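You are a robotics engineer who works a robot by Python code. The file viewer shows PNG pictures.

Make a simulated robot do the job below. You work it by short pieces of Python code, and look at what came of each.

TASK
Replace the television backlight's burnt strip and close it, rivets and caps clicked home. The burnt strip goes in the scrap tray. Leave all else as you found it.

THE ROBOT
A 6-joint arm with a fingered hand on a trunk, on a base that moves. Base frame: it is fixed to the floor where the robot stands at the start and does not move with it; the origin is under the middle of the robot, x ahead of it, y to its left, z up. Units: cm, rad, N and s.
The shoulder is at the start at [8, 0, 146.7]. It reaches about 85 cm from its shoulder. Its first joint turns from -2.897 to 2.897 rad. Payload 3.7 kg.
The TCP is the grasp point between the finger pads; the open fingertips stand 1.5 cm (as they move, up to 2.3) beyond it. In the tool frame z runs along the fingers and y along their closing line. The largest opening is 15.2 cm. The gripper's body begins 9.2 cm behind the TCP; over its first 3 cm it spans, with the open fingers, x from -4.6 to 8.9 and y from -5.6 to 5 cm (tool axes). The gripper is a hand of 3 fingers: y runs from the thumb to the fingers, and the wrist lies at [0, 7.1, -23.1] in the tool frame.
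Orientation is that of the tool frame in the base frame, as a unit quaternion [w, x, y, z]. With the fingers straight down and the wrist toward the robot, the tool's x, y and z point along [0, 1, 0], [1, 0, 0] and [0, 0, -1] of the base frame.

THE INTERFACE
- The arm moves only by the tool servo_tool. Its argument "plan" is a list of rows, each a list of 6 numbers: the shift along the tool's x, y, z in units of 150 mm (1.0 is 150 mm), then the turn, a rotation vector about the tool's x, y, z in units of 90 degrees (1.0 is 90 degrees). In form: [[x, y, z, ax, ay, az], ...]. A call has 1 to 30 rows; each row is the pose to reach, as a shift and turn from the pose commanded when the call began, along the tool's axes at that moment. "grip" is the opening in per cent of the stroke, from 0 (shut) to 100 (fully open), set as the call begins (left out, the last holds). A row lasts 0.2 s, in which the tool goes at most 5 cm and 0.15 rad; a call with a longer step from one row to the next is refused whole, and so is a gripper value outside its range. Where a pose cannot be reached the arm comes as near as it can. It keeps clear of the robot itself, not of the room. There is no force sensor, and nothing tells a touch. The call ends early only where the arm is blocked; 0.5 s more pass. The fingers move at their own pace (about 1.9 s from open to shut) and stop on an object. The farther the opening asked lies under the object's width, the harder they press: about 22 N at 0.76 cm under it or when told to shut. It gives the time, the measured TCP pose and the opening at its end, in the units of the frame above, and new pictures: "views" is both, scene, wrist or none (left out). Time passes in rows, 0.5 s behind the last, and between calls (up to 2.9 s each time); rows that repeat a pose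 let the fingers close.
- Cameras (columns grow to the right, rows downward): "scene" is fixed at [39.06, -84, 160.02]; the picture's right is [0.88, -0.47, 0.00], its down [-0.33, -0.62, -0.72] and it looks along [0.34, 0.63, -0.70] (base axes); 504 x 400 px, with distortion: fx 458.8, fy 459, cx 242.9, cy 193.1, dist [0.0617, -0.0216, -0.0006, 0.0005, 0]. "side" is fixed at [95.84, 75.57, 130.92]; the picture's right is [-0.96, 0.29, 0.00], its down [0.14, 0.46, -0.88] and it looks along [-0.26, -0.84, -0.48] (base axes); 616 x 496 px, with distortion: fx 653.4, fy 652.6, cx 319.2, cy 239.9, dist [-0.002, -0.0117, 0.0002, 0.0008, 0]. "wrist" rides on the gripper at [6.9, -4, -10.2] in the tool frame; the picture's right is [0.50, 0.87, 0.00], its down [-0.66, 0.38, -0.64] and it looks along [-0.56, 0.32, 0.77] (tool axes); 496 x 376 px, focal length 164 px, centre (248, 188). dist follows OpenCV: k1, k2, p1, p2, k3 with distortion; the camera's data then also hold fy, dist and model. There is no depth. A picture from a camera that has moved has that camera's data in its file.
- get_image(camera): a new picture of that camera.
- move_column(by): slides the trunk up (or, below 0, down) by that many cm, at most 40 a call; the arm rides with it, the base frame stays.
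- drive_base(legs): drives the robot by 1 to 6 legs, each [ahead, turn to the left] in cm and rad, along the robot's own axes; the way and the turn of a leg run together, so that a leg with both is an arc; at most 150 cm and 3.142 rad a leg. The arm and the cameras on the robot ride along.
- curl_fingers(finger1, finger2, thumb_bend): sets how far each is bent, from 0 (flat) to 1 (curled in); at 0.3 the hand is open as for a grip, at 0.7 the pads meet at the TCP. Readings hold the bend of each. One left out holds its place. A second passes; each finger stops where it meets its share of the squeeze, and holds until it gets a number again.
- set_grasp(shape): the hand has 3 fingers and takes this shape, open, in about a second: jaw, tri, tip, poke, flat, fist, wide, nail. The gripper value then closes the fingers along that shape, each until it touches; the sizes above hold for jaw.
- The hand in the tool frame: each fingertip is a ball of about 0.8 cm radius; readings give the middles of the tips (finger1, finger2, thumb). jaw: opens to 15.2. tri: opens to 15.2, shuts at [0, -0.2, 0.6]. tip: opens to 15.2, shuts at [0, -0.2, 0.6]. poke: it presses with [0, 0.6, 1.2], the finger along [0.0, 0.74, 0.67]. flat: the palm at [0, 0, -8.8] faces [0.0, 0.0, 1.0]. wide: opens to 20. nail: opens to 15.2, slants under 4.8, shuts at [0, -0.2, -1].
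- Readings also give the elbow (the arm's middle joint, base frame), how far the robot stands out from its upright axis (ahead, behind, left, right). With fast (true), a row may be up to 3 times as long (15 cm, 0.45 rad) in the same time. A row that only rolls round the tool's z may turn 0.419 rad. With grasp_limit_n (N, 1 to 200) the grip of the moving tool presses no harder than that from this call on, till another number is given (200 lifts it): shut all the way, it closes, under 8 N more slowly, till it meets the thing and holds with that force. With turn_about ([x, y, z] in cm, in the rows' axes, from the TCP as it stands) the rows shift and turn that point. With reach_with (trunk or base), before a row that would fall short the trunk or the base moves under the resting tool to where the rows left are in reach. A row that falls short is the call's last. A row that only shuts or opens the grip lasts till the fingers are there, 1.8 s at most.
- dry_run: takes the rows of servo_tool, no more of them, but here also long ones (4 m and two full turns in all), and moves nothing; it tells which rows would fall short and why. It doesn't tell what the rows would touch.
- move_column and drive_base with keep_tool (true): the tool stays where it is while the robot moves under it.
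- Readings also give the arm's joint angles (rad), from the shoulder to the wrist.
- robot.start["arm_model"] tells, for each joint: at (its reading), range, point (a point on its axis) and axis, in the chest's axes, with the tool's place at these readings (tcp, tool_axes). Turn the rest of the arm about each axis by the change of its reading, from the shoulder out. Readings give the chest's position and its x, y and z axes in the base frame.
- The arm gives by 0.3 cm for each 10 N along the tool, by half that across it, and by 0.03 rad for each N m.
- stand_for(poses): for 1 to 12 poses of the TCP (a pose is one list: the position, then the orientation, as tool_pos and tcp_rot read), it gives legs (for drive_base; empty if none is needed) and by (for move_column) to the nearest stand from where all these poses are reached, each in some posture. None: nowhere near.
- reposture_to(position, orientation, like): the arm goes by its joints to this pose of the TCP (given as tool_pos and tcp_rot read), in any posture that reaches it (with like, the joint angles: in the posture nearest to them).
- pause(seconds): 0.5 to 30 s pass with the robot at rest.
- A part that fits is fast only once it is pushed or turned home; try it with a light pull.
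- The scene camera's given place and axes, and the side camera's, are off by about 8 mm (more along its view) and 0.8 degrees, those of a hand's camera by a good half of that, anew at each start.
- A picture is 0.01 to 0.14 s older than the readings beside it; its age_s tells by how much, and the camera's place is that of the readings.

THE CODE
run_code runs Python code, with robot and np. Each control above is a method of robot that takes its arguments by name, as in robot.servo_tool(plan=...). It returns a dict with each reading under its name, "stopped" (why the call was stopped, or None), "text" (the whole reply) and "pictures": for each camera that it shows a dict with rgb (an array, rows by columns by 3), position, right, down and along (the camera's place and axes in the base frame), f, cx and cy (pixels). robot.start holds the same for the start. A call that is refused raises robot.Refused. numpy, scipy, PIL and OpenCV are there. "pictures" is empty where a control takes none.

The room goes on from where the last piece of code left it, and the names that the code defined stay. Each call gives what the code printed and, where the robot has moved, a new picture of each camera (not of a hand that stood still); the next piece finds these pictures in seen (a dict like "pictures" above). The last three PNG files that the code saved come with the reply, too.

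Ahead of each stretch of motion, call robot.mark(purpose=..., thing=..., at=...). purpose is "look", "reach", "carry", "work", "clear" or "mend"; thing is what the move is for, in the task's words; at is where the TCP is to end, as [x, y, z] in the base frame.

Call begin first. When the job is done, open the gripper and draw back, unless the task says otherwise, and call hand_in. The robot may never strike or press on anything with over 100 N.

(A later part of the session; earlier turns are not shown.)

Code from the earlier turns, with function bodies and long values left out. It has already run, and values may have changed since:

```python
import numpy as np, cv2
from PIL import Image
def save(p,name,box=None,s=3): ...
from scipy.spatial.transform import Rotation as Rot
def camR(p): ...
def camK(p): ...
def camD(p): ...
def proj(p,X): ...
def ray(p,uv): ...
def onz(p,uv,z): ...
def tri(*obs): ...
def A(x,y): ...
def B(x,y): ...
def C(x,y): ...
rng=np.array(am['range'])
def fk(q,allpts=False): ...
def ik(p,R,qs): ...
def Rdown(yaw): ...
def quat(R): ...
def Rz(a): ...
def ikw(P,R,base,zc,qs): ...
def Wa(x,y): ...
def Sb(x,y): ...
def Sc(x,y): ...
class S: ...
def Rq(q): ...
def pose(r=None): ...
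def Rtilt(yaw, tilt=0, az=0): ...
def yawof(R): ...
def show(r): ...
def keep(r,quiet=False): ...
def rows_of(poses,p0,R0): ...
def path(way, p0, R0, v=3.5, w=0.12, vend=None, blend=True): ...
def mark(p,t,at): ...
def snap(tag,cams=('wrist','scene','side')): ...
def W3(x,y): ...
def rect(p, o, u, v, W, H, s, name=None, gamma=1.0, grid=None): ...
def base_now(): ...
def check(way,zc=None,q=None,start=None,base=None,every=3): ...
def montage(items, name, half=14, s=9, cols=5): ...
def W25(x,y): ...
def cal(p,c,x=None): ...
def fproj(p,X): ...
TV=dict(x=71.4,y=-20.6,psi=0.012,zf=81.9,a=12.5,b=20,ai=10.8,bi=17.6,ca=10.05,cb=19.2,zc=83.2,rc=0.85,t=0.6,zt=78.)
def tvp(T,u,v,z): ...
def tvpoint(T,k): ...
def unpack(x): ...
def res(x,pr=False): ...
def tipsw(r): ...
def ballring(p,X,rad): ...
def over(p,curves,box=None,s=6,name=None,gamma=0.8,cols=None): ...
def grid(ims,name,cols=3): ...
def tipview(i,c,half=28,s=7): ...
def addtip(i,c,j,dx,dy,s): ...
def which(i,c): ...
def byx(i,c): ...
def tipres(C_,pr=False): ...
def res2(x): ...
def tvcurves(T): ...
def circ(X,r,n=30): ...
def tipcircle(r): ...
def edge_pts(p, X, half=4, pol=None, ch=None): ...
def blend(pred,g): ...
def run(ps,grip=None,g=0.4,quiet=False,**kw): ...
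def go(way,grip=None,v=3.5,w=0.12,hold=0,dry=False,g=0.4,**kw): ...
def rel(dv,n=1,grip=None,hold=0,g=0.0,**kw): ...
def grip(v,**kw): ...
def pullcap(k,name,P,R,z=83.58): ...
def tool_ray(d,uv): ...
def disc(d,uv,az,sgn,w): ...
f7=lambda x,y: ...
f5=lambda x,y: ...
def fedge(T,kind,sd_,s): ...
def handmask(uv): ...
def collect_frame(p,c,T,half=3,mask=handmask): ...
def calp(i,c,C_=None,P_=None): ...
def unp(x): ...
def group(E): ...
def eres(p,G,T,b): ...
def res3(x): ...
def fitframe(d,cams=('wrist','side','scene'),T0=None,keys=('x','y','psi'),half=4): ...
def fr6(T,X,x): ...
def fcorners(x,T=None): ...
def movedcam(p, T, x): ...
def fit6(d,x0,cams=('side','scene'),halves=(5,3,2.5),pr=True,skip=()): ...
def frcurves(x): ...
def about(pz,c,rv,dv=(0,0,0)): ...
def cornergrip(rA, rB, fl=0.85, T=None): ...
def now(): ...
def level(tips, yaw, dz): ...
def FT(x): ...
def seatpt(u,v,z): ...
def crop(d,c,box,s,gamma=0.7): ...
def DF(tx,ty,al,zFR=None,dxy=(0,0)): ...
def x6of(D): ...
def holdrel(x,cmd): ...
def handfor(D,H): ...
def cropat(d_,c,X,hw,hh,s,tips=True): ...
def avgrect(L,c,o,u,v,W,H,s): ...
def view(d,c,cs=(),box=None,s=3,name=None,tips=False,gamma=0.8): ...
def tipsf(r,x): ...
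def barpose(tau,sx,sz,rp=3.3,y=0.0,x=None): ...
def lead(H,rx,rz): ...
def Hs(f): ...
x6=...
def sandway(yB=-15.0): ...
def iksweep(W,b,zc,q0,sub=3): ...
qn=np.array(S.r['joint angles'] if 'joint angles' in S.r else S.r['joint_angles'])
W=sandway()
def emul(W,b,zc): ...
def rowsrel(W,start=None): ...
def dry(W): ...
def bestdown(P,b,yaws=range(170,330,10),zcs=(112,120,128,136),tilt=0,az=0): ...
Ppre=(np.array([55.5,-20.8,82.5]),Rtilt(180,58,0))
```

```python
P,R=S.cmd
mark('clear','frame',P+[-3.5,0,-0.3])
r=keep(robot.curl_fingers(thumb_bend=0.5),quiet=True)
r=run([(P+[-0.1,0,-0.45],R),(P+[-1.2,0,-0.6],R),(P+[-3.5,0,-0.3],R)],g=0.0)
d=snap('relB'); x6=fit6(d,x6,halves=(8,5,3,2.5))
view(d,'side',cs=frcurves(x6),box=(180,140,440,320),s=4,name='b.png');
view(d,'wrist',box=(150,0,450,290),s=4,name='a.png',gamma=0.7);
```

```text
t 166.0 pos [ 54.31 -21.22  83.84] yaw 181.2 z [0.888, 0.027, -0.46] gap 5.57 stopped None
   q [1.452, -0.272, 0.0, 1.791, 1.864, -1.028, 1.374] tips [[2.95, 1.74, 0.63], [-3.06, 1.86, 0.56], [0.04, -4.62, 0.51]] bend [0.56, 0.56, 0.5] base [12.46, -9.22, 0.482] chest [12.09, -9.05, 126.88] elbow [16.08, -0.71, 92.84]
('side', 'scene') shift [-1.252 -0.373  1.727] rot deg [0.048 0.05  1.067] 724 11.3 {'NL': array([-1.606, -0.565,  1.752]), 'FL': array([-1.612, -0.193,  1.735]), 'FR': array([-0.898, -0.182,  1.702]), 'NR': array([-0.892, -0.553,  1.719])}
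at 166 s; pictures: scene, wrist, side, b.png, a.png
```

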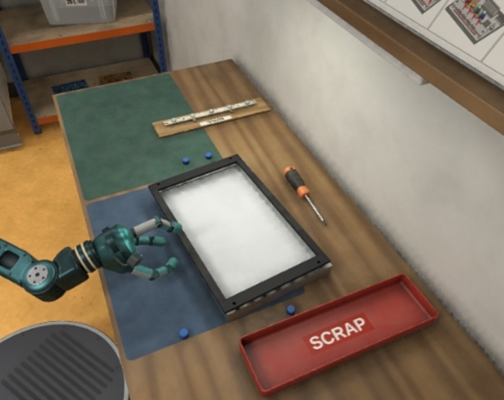

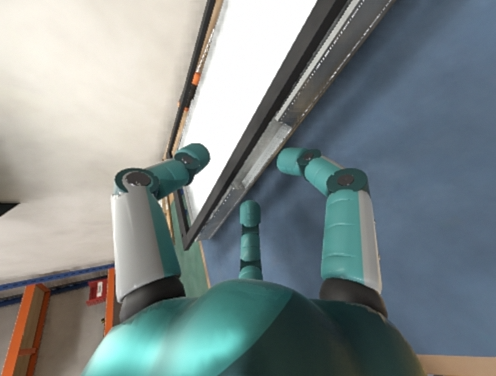

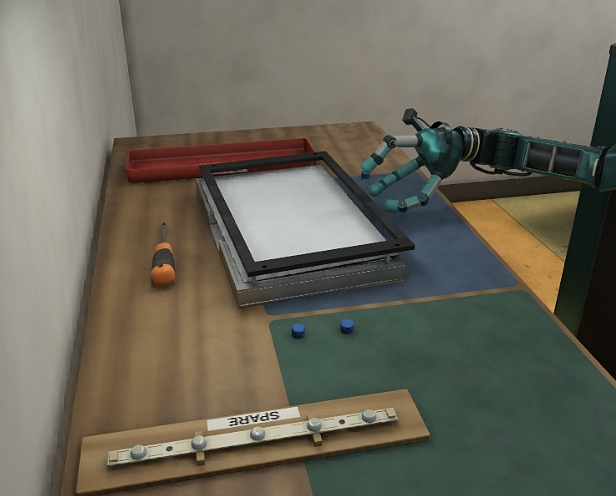

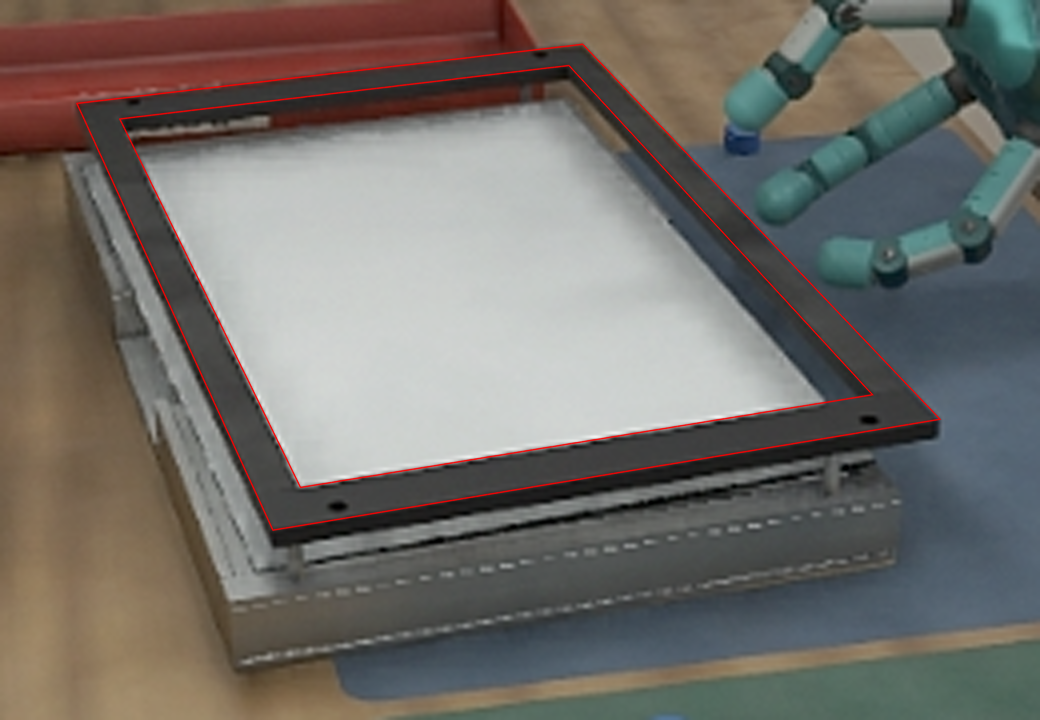

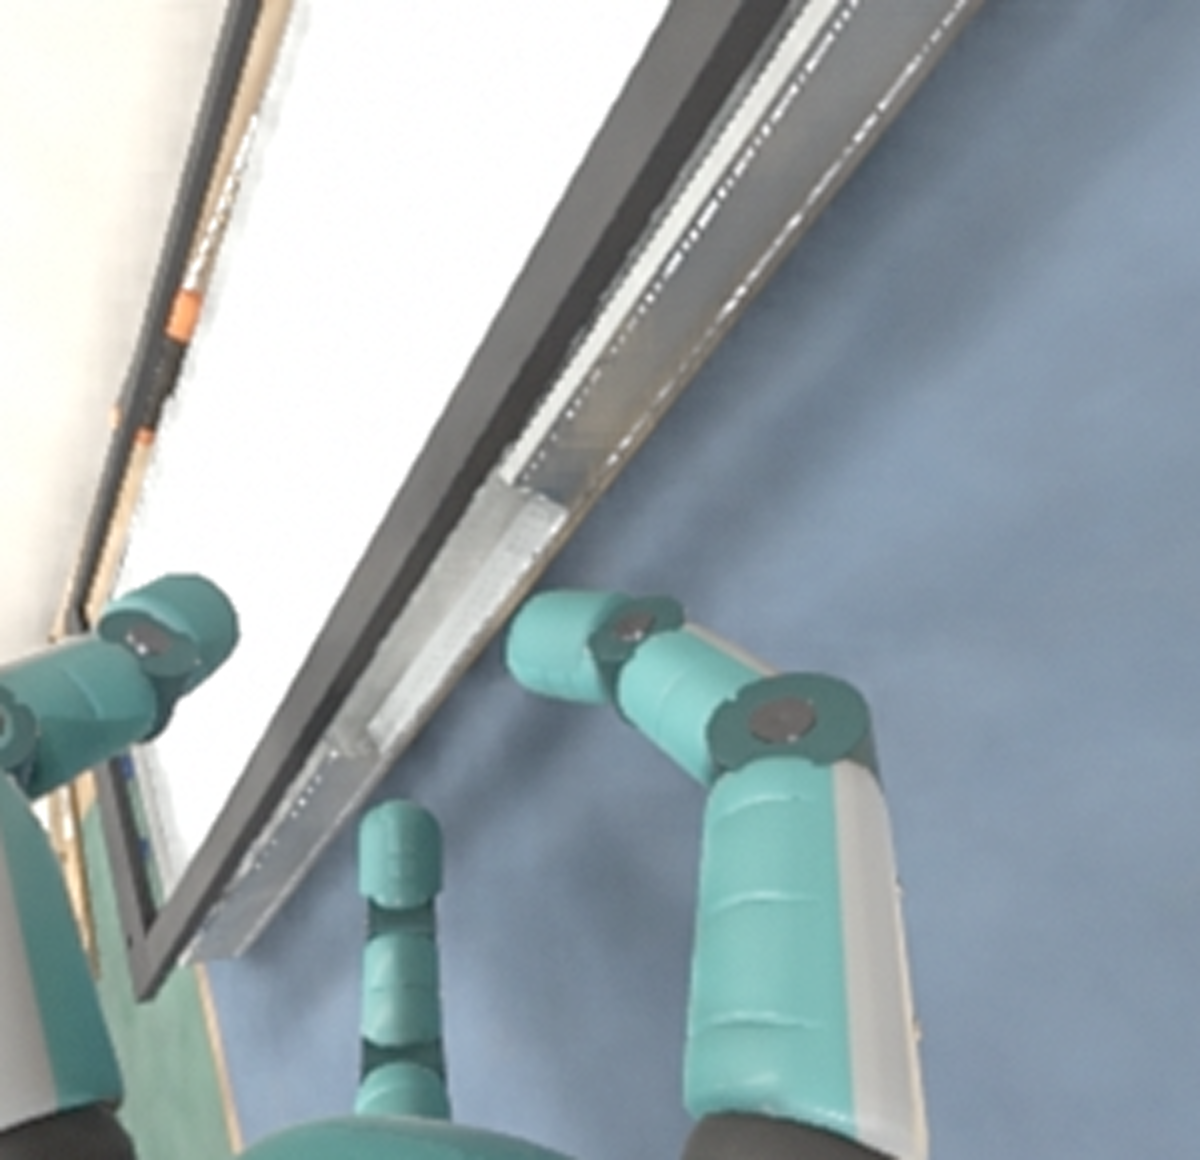

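```python
mark('reach','diffuser and frame',[60.5,-20.7,82])
r=keep(robot.move_column(by=6.3),quiet=True)
r=keep(robot.drive_base(legs=[[0,-1.42],[-17,0],[0,0.84]])); S.cmd=pose()
print(r['text'][:600])
```

```text
t 174.3 pos [ 31.24 -28.41  90.11] yaw 148.9 z [0.765, -0.451, -0.459] gap 5.57 stopped None
   q [1.45, -0.272, 0.0, 1.794, 1.862, -1.025, 1.377] tips [[3.0, 1.7, 0.6], [-3.06, 1.86, 0.56], [0.04, -4.62, 0.51]] bend [0.56, 0.56, 0.5] base [1.67, 3.96, -0.081] chest [1.96, 4.37, 133.06] elbow [9.76, 9.58, 99.26]
time_s: 174.3
tool_pos: [31.24, -28.41, 90.11]
tcp_rot: [0.259, -0.422, 0.743, -0.451]
finger_gap: 5.57
shape: fingers
bend: [0.56, 0.56, 0.5]
fingertips: [[3.0, 1.7, 0.6], [-3.06, 1.86, 0.56], [0.04, -4.62, 0.51]]
joint angles: [1.45, -0.272, 0.0, 1.794, 1.862, -1.025, 1.377]
elbow: [9.76, 9.58, 99.26]
trunk travel left (down, up): [-69.1, 14.9]
robot x, y, heading: [1.67, 3.96, -0.081]
stands out: [35.6, 26.8, 30.4, 35.2]
chest position: [1.96, 4.37, 133.06]
chest axes: [[0.9967, -0.0814, 0.0], [0.0814, 0.9967, -0.0002], [0.0, 0.0002, 1.0]]
at 174 s; pictures: scene, wrist, side
```

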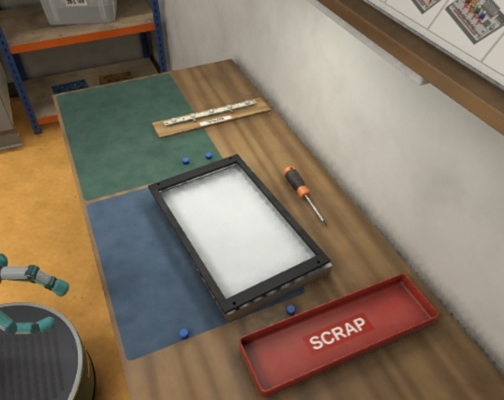

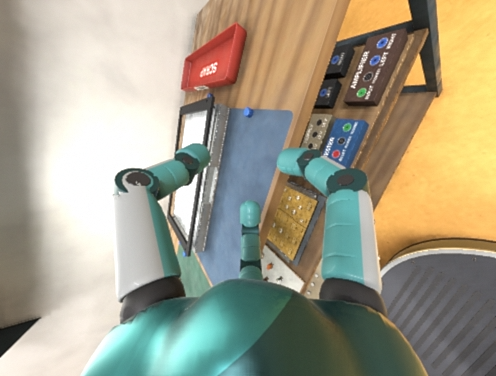

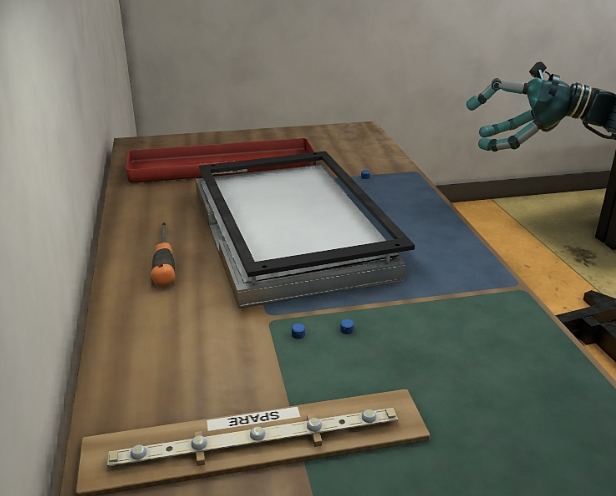

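```python
d=snap('stand2')
EU=np.array([np.cos(TV['psi']),np.sin(TV['psi']),0]); EV=np.array([-np.sin(TV['psi']),np.cos(TV['psi']),0])
def topview(L,c,z,name,u0=-15,v0=23,W=46,Hh=30,s=28,gamma=0.8,marks=()):
    im=avgrect(L,c,seatpt(u0,v0,z),-EV,EU,W,Hh,s); im=(255*(im/255.)**gamma).astype(np.uint8).copy()
    for v in range(int(np.ceil(v0-W)),int(v0)+1):
        x=int((v0-v)*s); cv2.line(im,(x,0),(x,10 if v%5 else 20),(255,0,0),1)
        if v%5==0: cv2.putText(im,str(v),(x+2,30),0,0.4,(255,0,0),1)
    for u in range(int(np.ceil(u0)),int(u0+Hh)+1):
        y=int((u-u0)*s); cv2.line(im,(0,y),(10 if u%5 else 20,y),(255,0,0),1)
        if u%5==0: cv2.putText(im,str(u),(22,y+4),0,0.4,(255,0,0),1)
    for (u,v,rr) in marks: cv2.circle(im,(int((v0-v)*s),int((u-u0)*s)),max(2,int(rr*s)),(255,0,0),1)
    if name: Image.fromarray(im).save(name)
    return im
topview([d],'side',81.55,'a.png'); topview([d],'scene',81.55,'b.png')
Image.fromarray(np.hstack([view(d,'side',box=(455,60,585,170),s=5,tips=True),view(d,'scene',box=(0,240,110,350),s=5,tips=True)])).save('c.png')
W=sandway(); print(dry([(np.array([52,-20.8,83.]),Rtilt(180,60,0))]+W))
```

```text
every row is in reach
fingertips at the last pose, as now bent (base frame): [[31.1, -18.1, 76.8], [31.1, -12.0, 76.7], [34.3, -15.1, 82.3]]
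at 174 s; pictures: scene, wrist, side, a.png, b.png, c.png
```

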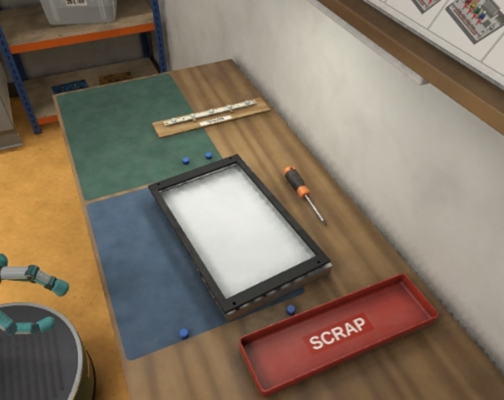

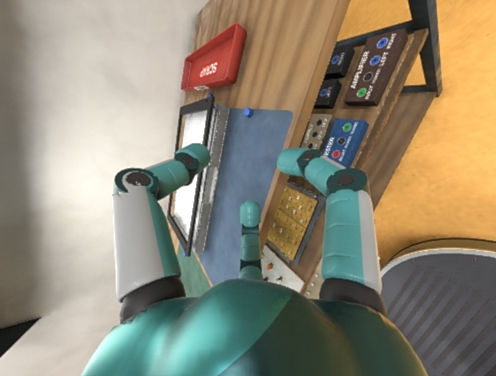

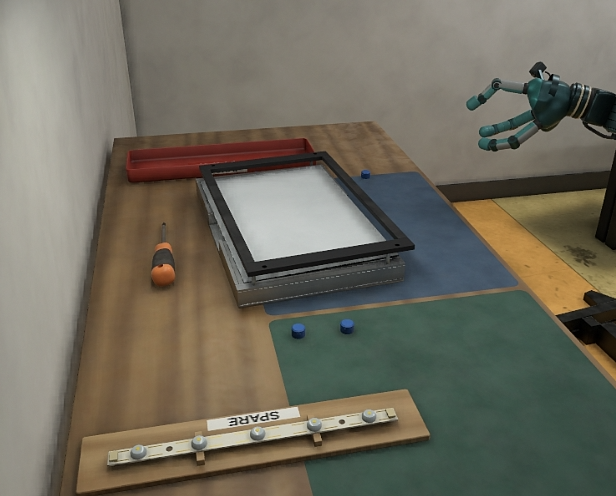

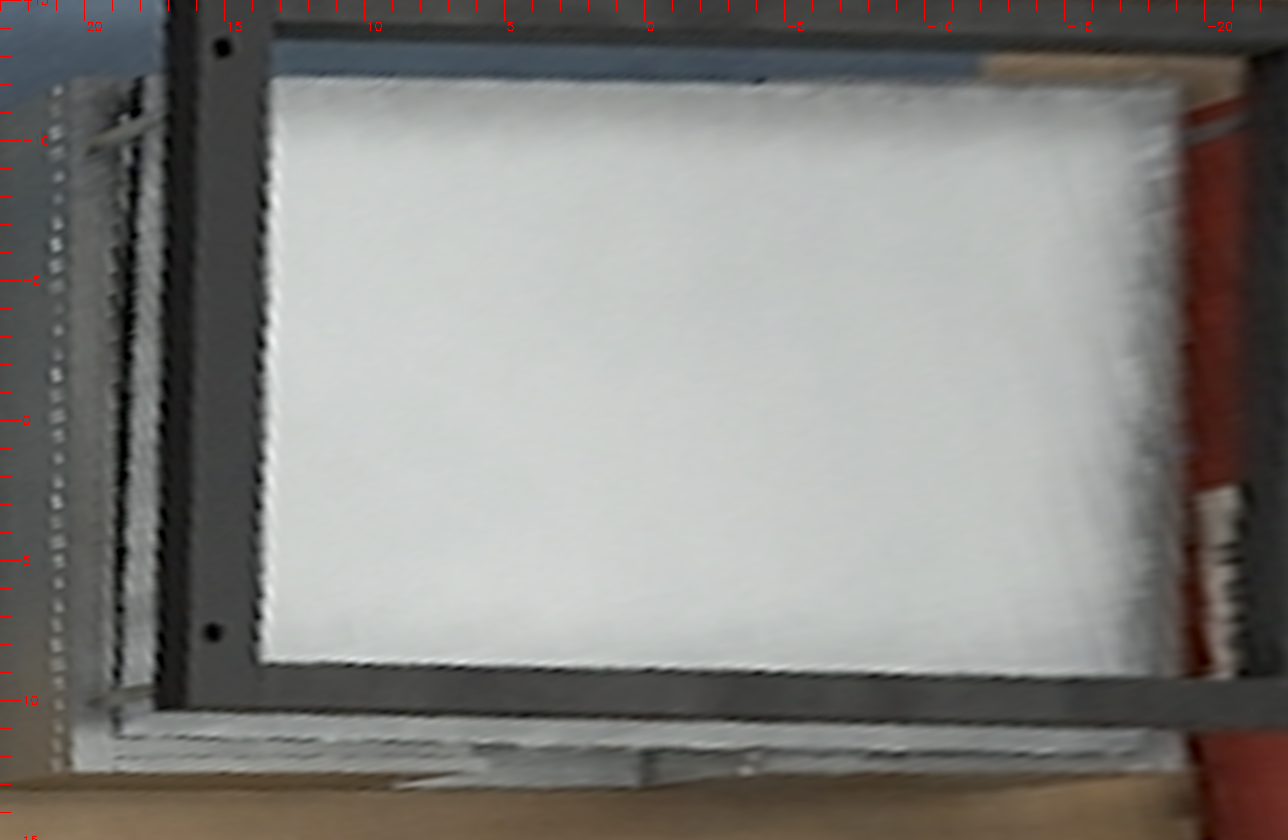

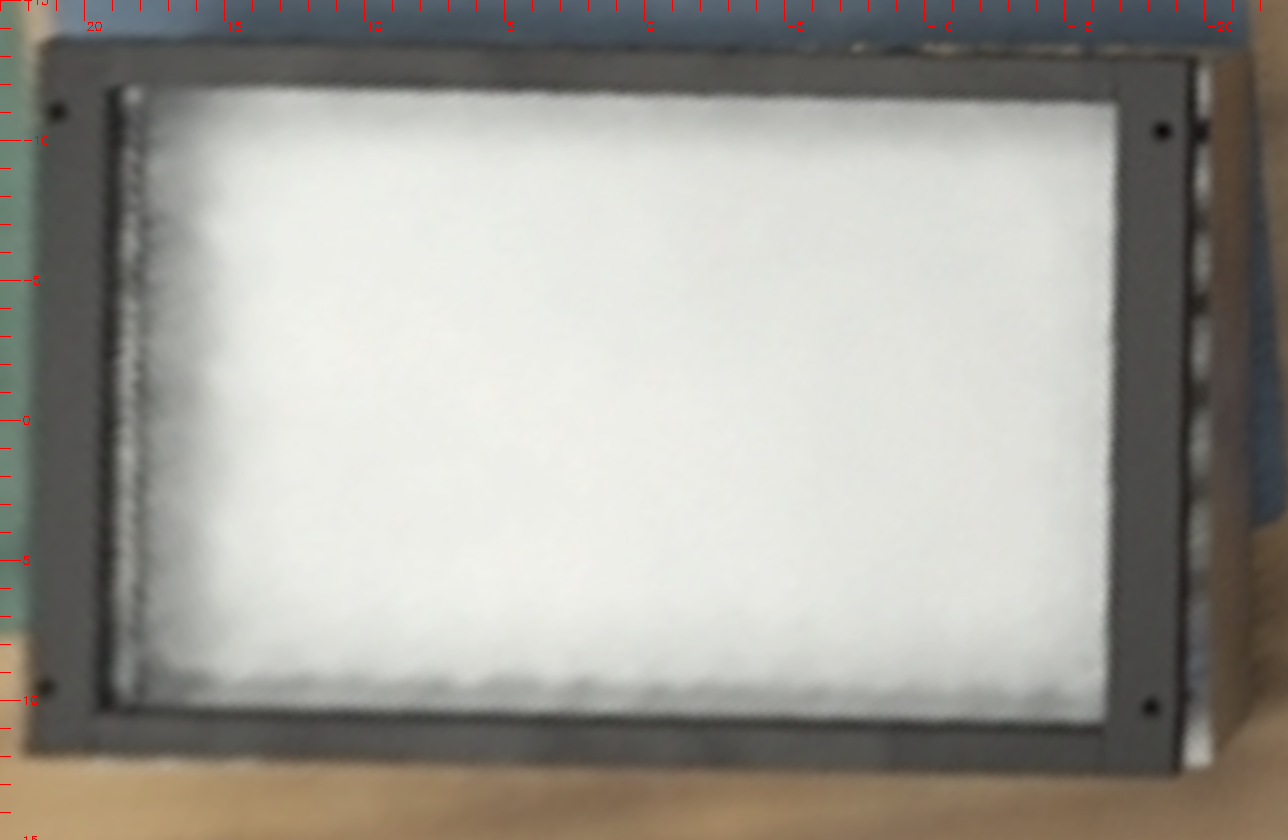

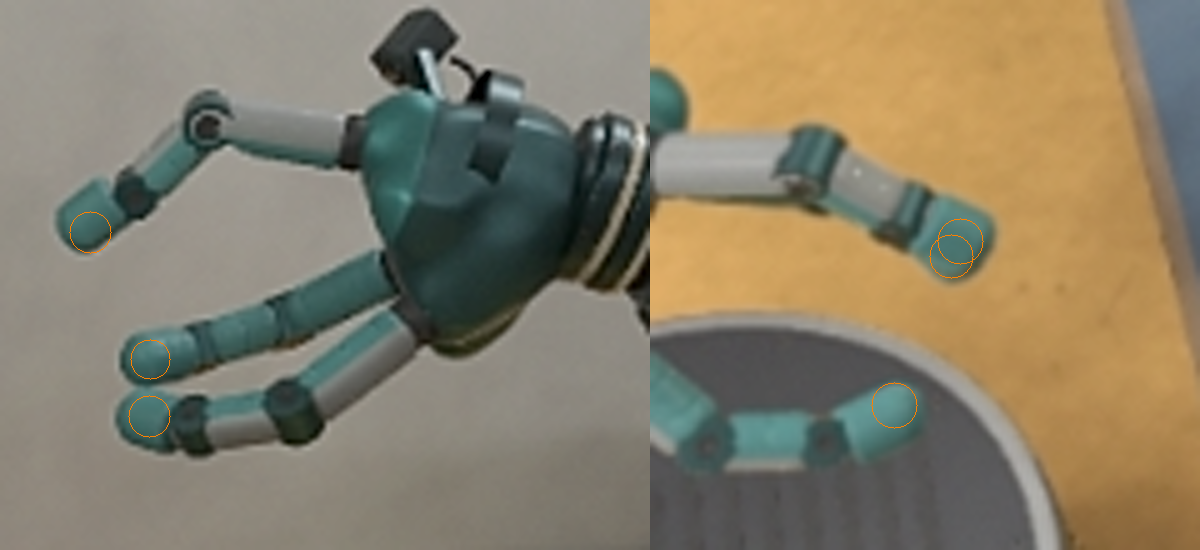

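```python
RS=Rtilt(181.3,60,1.3)
def pairpose(c,R,rp=2.35): return (np.array(c,float)-R@np.array([0,rp/2,0.6]),R)
cS=seatpt(-10.7,-0.45,80.3)
mark('reach','diffuser and frame',pairpose(cS,RS)[0])
r=keep(robot.curl_fingers(finger1=0.62,finger2=0.62,thumb_bend=0.46),quiet=True)
r=go([pairpose(cS+[-14,-0.3,2.5],RS),pairpose(cS+[-4.0,-0.1,0.05],RS)],g=0.5)
d=snap('preS'); print(tipsw(r).round(2))
cs=[np.array([seatpt(-TV['a'],v,z) for v,z in ((4.96,81.25),(4.96,78.6),(-4.86,78.6),(-4.86,81.25))])]
view(d,'wrist',cs=cs+frcurves(x6),box=(150,60,400,290),s=4,name='a.png',tips=True,gamma=0.7)
view(d,'side',box=(320,150,460,260),s=7,name='b.png',tips=True);
view(d,'scene',box=(120,190,230,290),s=7,name='c.png',tips=True);
```

```text
t 177.7 pos [ 56.72 -21.25  81.88] yaw 180.8 z [0.868, 0.017, -0.496] gap 5.37 stopped None
   q [0.749, 0.244, 0.0, 0.92, 2.087, -1.014, 0.948] tips [[2.04, 1.25, 0.66], [-2.14, 1.21, 0.64], [0.01, -5.34, 0.61]] bend [0.62, 0.62, 0.46] base [1.67, 3.96, -0.081] chest [1.95, 4.34, 133.06] elbow [17.94, -4.9, 100.8]
[[ 56.71 -23.29  80.46]
 [ 56.64 -19.11  80.52]
 [ 59.9  -21.21  86.21]]
at 178 s; pictures: scene, wrist, side, a.png, b.png, c.png
```

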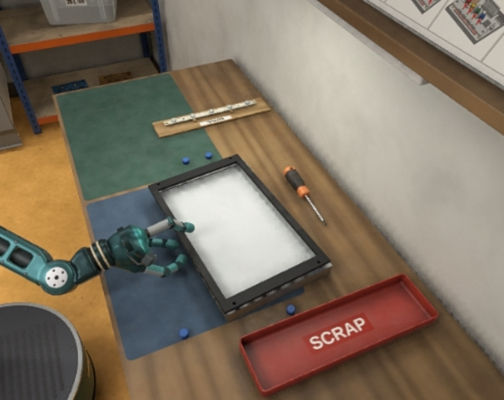

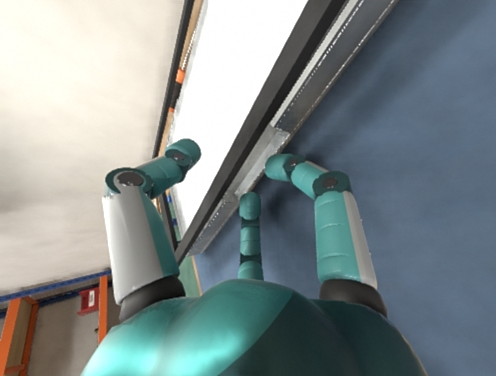

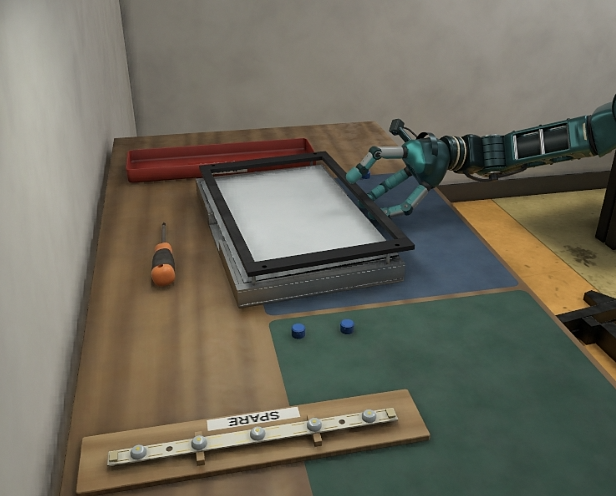

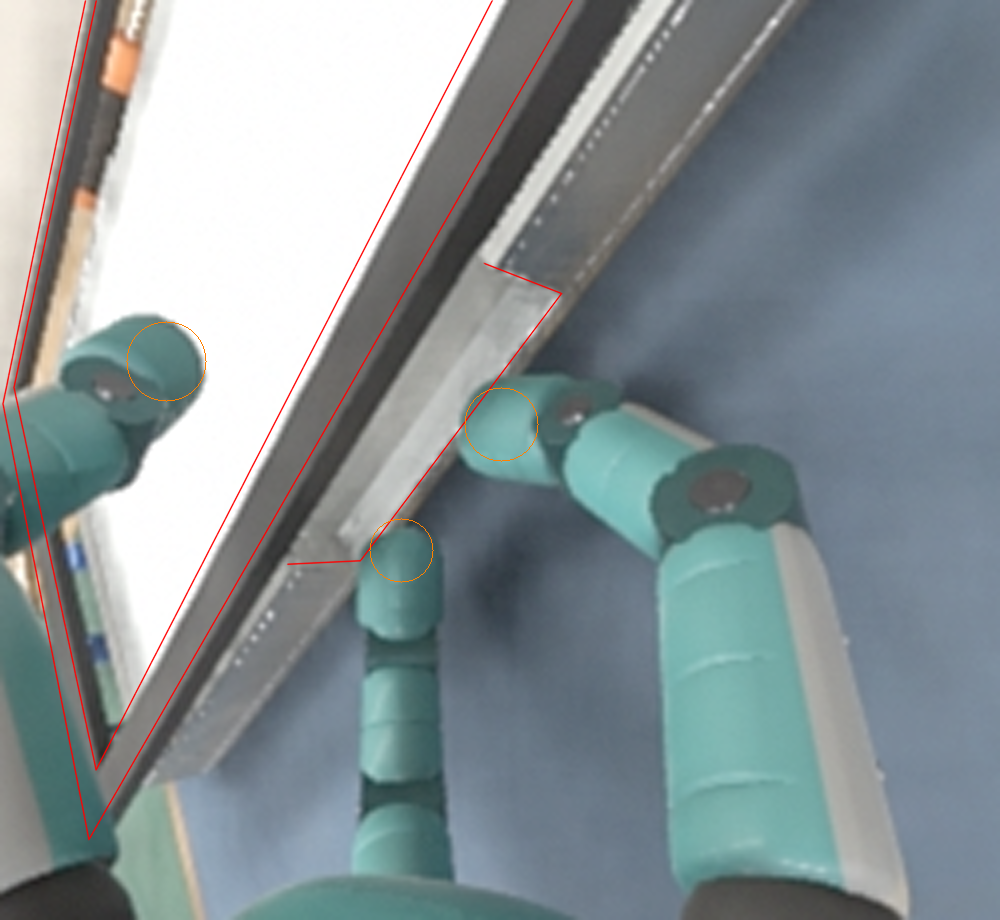

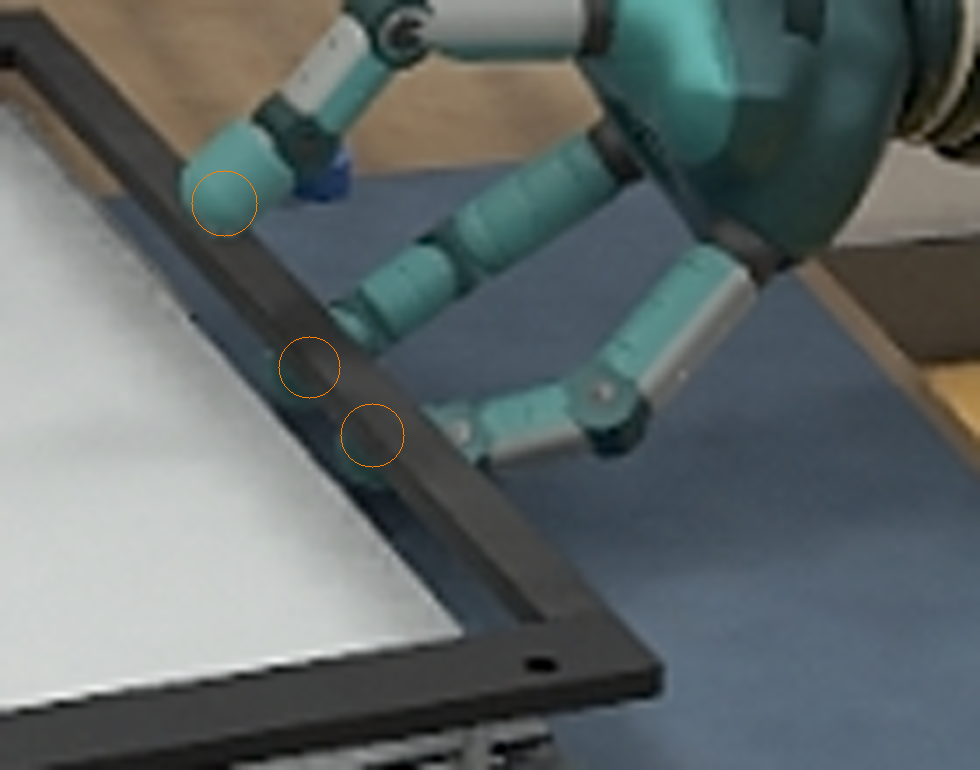

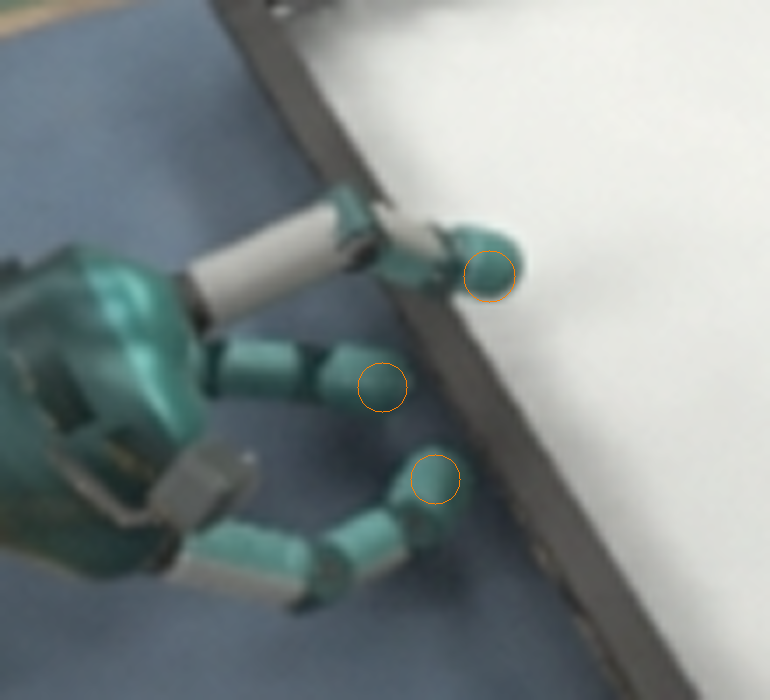

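```python
cS=seatpt(-10.85,-0.35,80.1)
r=go([pairpose(cS+[-2.5,0,0],RS),pairpose(cS,RS)+(1.5,),pairpose(cS+[0,0,0.6],RS)+(0.6,)],g=0.0)
r=keep(robot.curl_fingers(thumb_bend=0.85))
r=rel((0,0,0),n=2)
d=snap('gripS'); x6=fit6(d,x6); print(tipsw(r).round(2))
view(d,'wrist',cs=frcurves(x6),box=(150,60,400,290),s=4,name='a.png',tips=True,gamma=0.7)
view(d,'side',box=(290,150,430,260),s=7,name='b.png',tips=True);
view(d,'scene',box=(130,190,240,290),s=7,name='c.png',tips=True);
```

```text
t 179.1 pos [ 60.53 -20.77  81.81] yaw 182.1 z [0.864, 0.022, -0.502] gap 5.39 stopped None
   q [0.668, 0.358, 0.0, 0.747, 2.166, -0.988, 0.843] tips [[2.1, 1.23, 0.56], [-2.14, 1.21, 0.64], [0.01, -5.34, 0.61]] bend [0.62, 0.62, 0.46] base [1.67, 3.96, -0.081] chest [2.06, 4.29, 133.03] elbow [21.12, -6.86, 102.23]
t 180.5 pos [ 60.56 -20.97  82.03] yaw 181.9 z [0.867, 0.023, -0.499] gap 1.2 stopped None
   q [0.668, 0.36, 0.0, 0.744, 2.169, -0.991, 0.845] tips [[2.3, 1.28, 0.51], [-2.26, 1.25, 0.84], [-0.06, 0.11, -0.27]] bend [0.61, 0.6, 0.71] base [1.67, 3.96, -0.081] chest [2.05, 4.32, 133.04] elbow [21.28, -6.69, 102.32]
t 181.5 pos [ 60.48 -20.92  82.08] yaw 181.3 z [0.874, 0.018, -0.486] gap 1.3 stopped None
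   q [0.668, 0.361, 0.0, 0.73, 2.192, -1.007, 0.824] tips [[2.38, 1.4, 0.73], [-2.43, 1.4, 0.84], [-0.01, 0.15, 0.05]] bend [0.6, 0.59, 0.75] base [1.67, 3.96, -0.081] chest [1.96, 4.37, 133.1] elbow [21.15, -6.7, 102.56]
('side', 'scene') shift [-1.252 -0.373  1.726] rot deg [0.046 0.038 1.069] 719 18.6 {'NL': array([-1.607, -0.565,  1.748]), 'FL': array([-1.613, -0.193,  1.735]), 'FR': array([-0.898, -0.181,  1.704]), 'NR': array([-0.892, -0.554,  1.717])}
[[ 60.49 -23.3   80.5 ]
 [ 60.48 -18.49  80.45]
 [ 60.45 -20.91  81.92]]
at 182 s; pictures: scene, wrist, side, a.png, b.png, c.png
```

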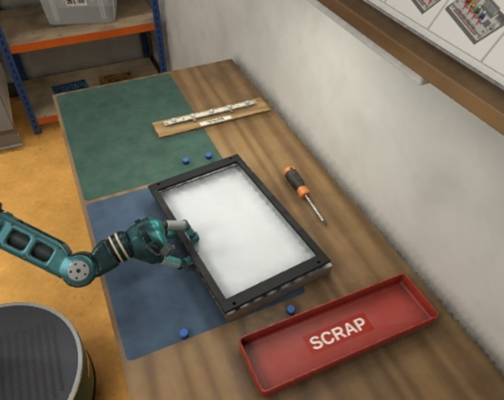

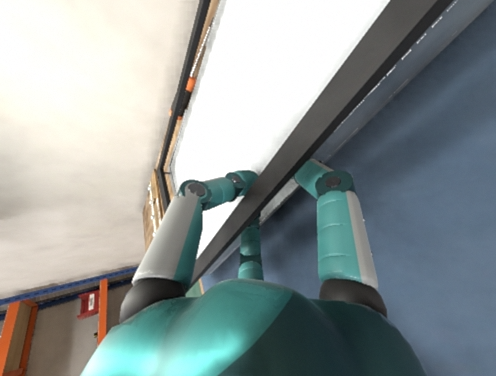

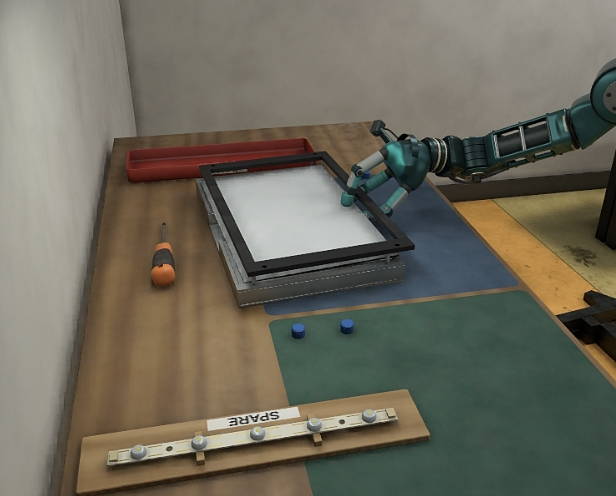

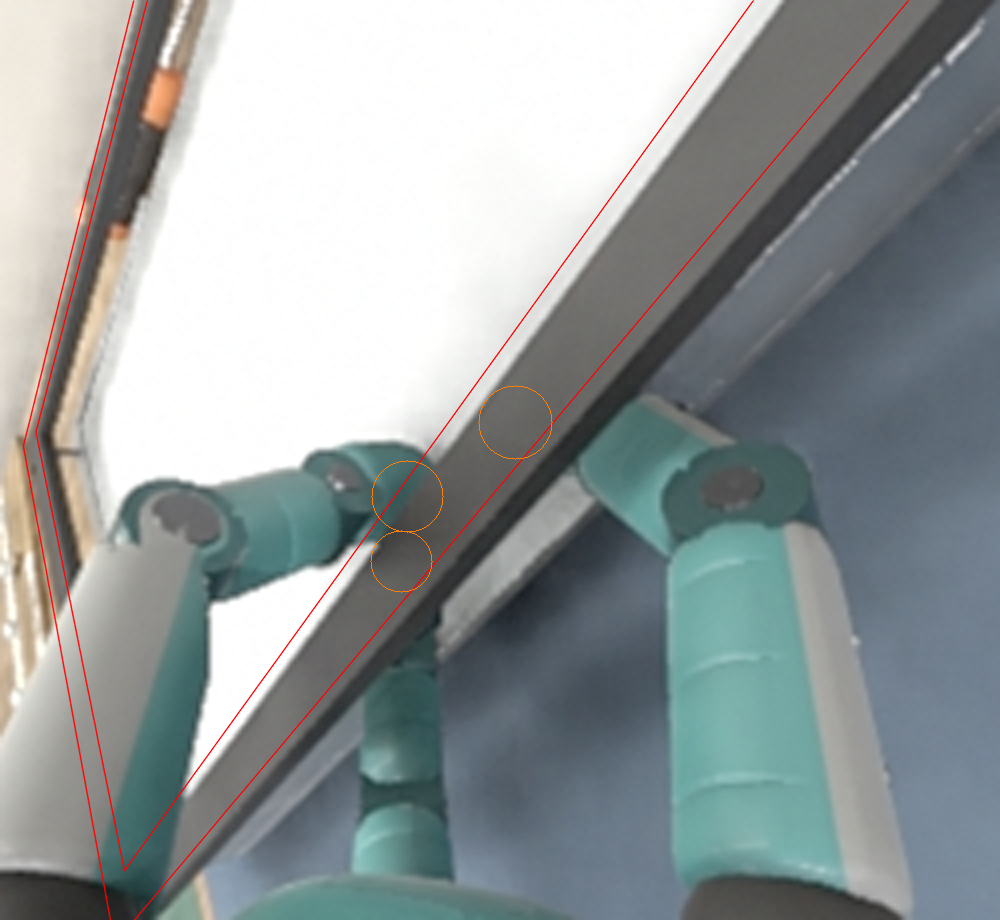

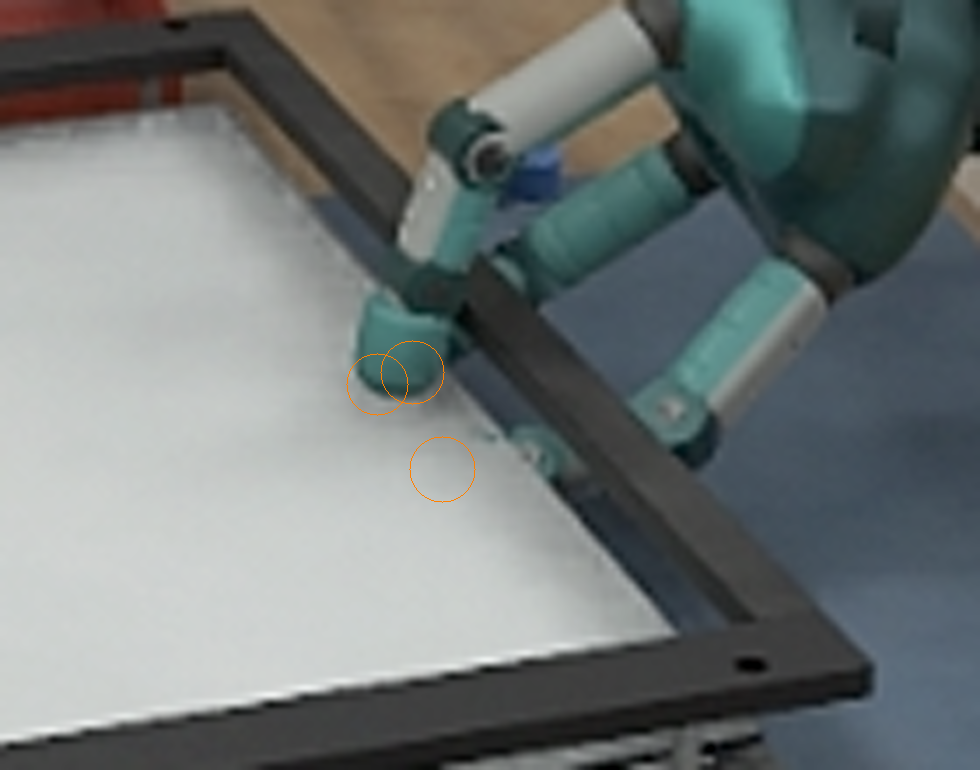

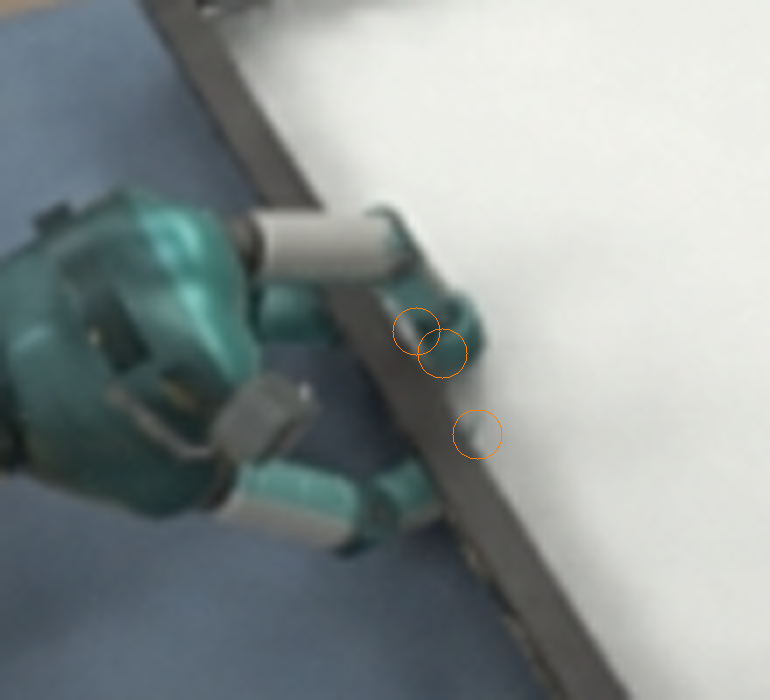

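```python
P0S,R0S=S.cmd
pin0=tipsw(r).mean(0); pin0=np.array([60.48,-20.9,81.3])+(P0S-np.array(r['tool_pos']))*[1,1,0]
offS=R0S.T@(np.array([60.48,-20.9,81.3])-np.array(r['tool_pos']))
print(offS,pin0)
DU=np.array([np.cos(np.radians(1.2)),np.sin(np.radians(1.2)),0])
def arcpose(far,th,tau,L=22.05,du=DU,yaw=181.3):
    t=np.radians(th); p=np.array(far,float)-du*L*np.cos(t)+[0,0,L*np.sin(t)]
    R=Rtilt(yaw,tau,yaw-180); return (p-R@offS,R)
farA=pin0+DU*22.05; farA[2]=81.15
print(farA,arcpose(farA,0.4,60)[0],P0S)
Wt=[arcpose(farA,th,60-0.6*th) for th in (4,10,20,30,40,50,60,68,74)]
Wt+=[(Wt[-1][0]+[-1,0,3.0],Rtilt(181.3,14,1.3)),(Wt[-1][0]+[-4,0.5,5],Rtilt(181.3,10,1.3))]
print(dry(Wt))
mark('carry','diffuser and frame',[35.5,-15,79.3])
r=run([arcpose(farA,th,60-0.6*th) for th in (1.5,3.2,4.6,7,11,16,21,26,30)],g=0.0)
d=snap('S30'); print(tipsw(r).round(2))
view(d,'wrist',box=(120,40,400,300),s=4,name='a.png',tips=True,gamma=0.9)
view(d,'side',box=(170,70,470,330),s=4,name='b.png',tips=True);
view(d,'scene',box=(130,110,350,330),s=4,name='c.png',tips=True);
```

```text
[-0.02   0.675  0.39 ] [ 60.631 -20.946  81.3  ]
[ 82.676 -20.485  81.15 ] [ 60.631 -20.966  82.084] [ 60.631 -20.966  82.018]
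every row is in reach
fingertips at the last pose, as now bent (base frame): [[72.0, -22.5, 106.9], [71.9, -17.7, 106.8], [73.1, -20.1, 107.7]]
t 183.8 pos [ 63.76 -20.95  92.67] yaw 181.1 z [0.668, 0.018, -0.744] gap 1.2 stopped None
   q [0.567, 0.36, 0.0, 1.452, 1.091, -0.77, 2.091] tips [[2.26, 1.26, 0.76], [-2.28, 1.44, 0.79], [-0.01, 0.15, 0.05]] bend [0.6, 0.59, 0.77] base [1.67, 3.96, -0.081] chest [2.04, 4.32, 133.14] elbow [22.34, -5.46, 102.37]
[[ 63.38 -23.21  91.25]
 [ 63.17 -18.68  91.13]
 [ 63.68 -20.94  92.53]]
at 184 s; pictures: scene, wrist, side, a.png, b.png, c.png
```

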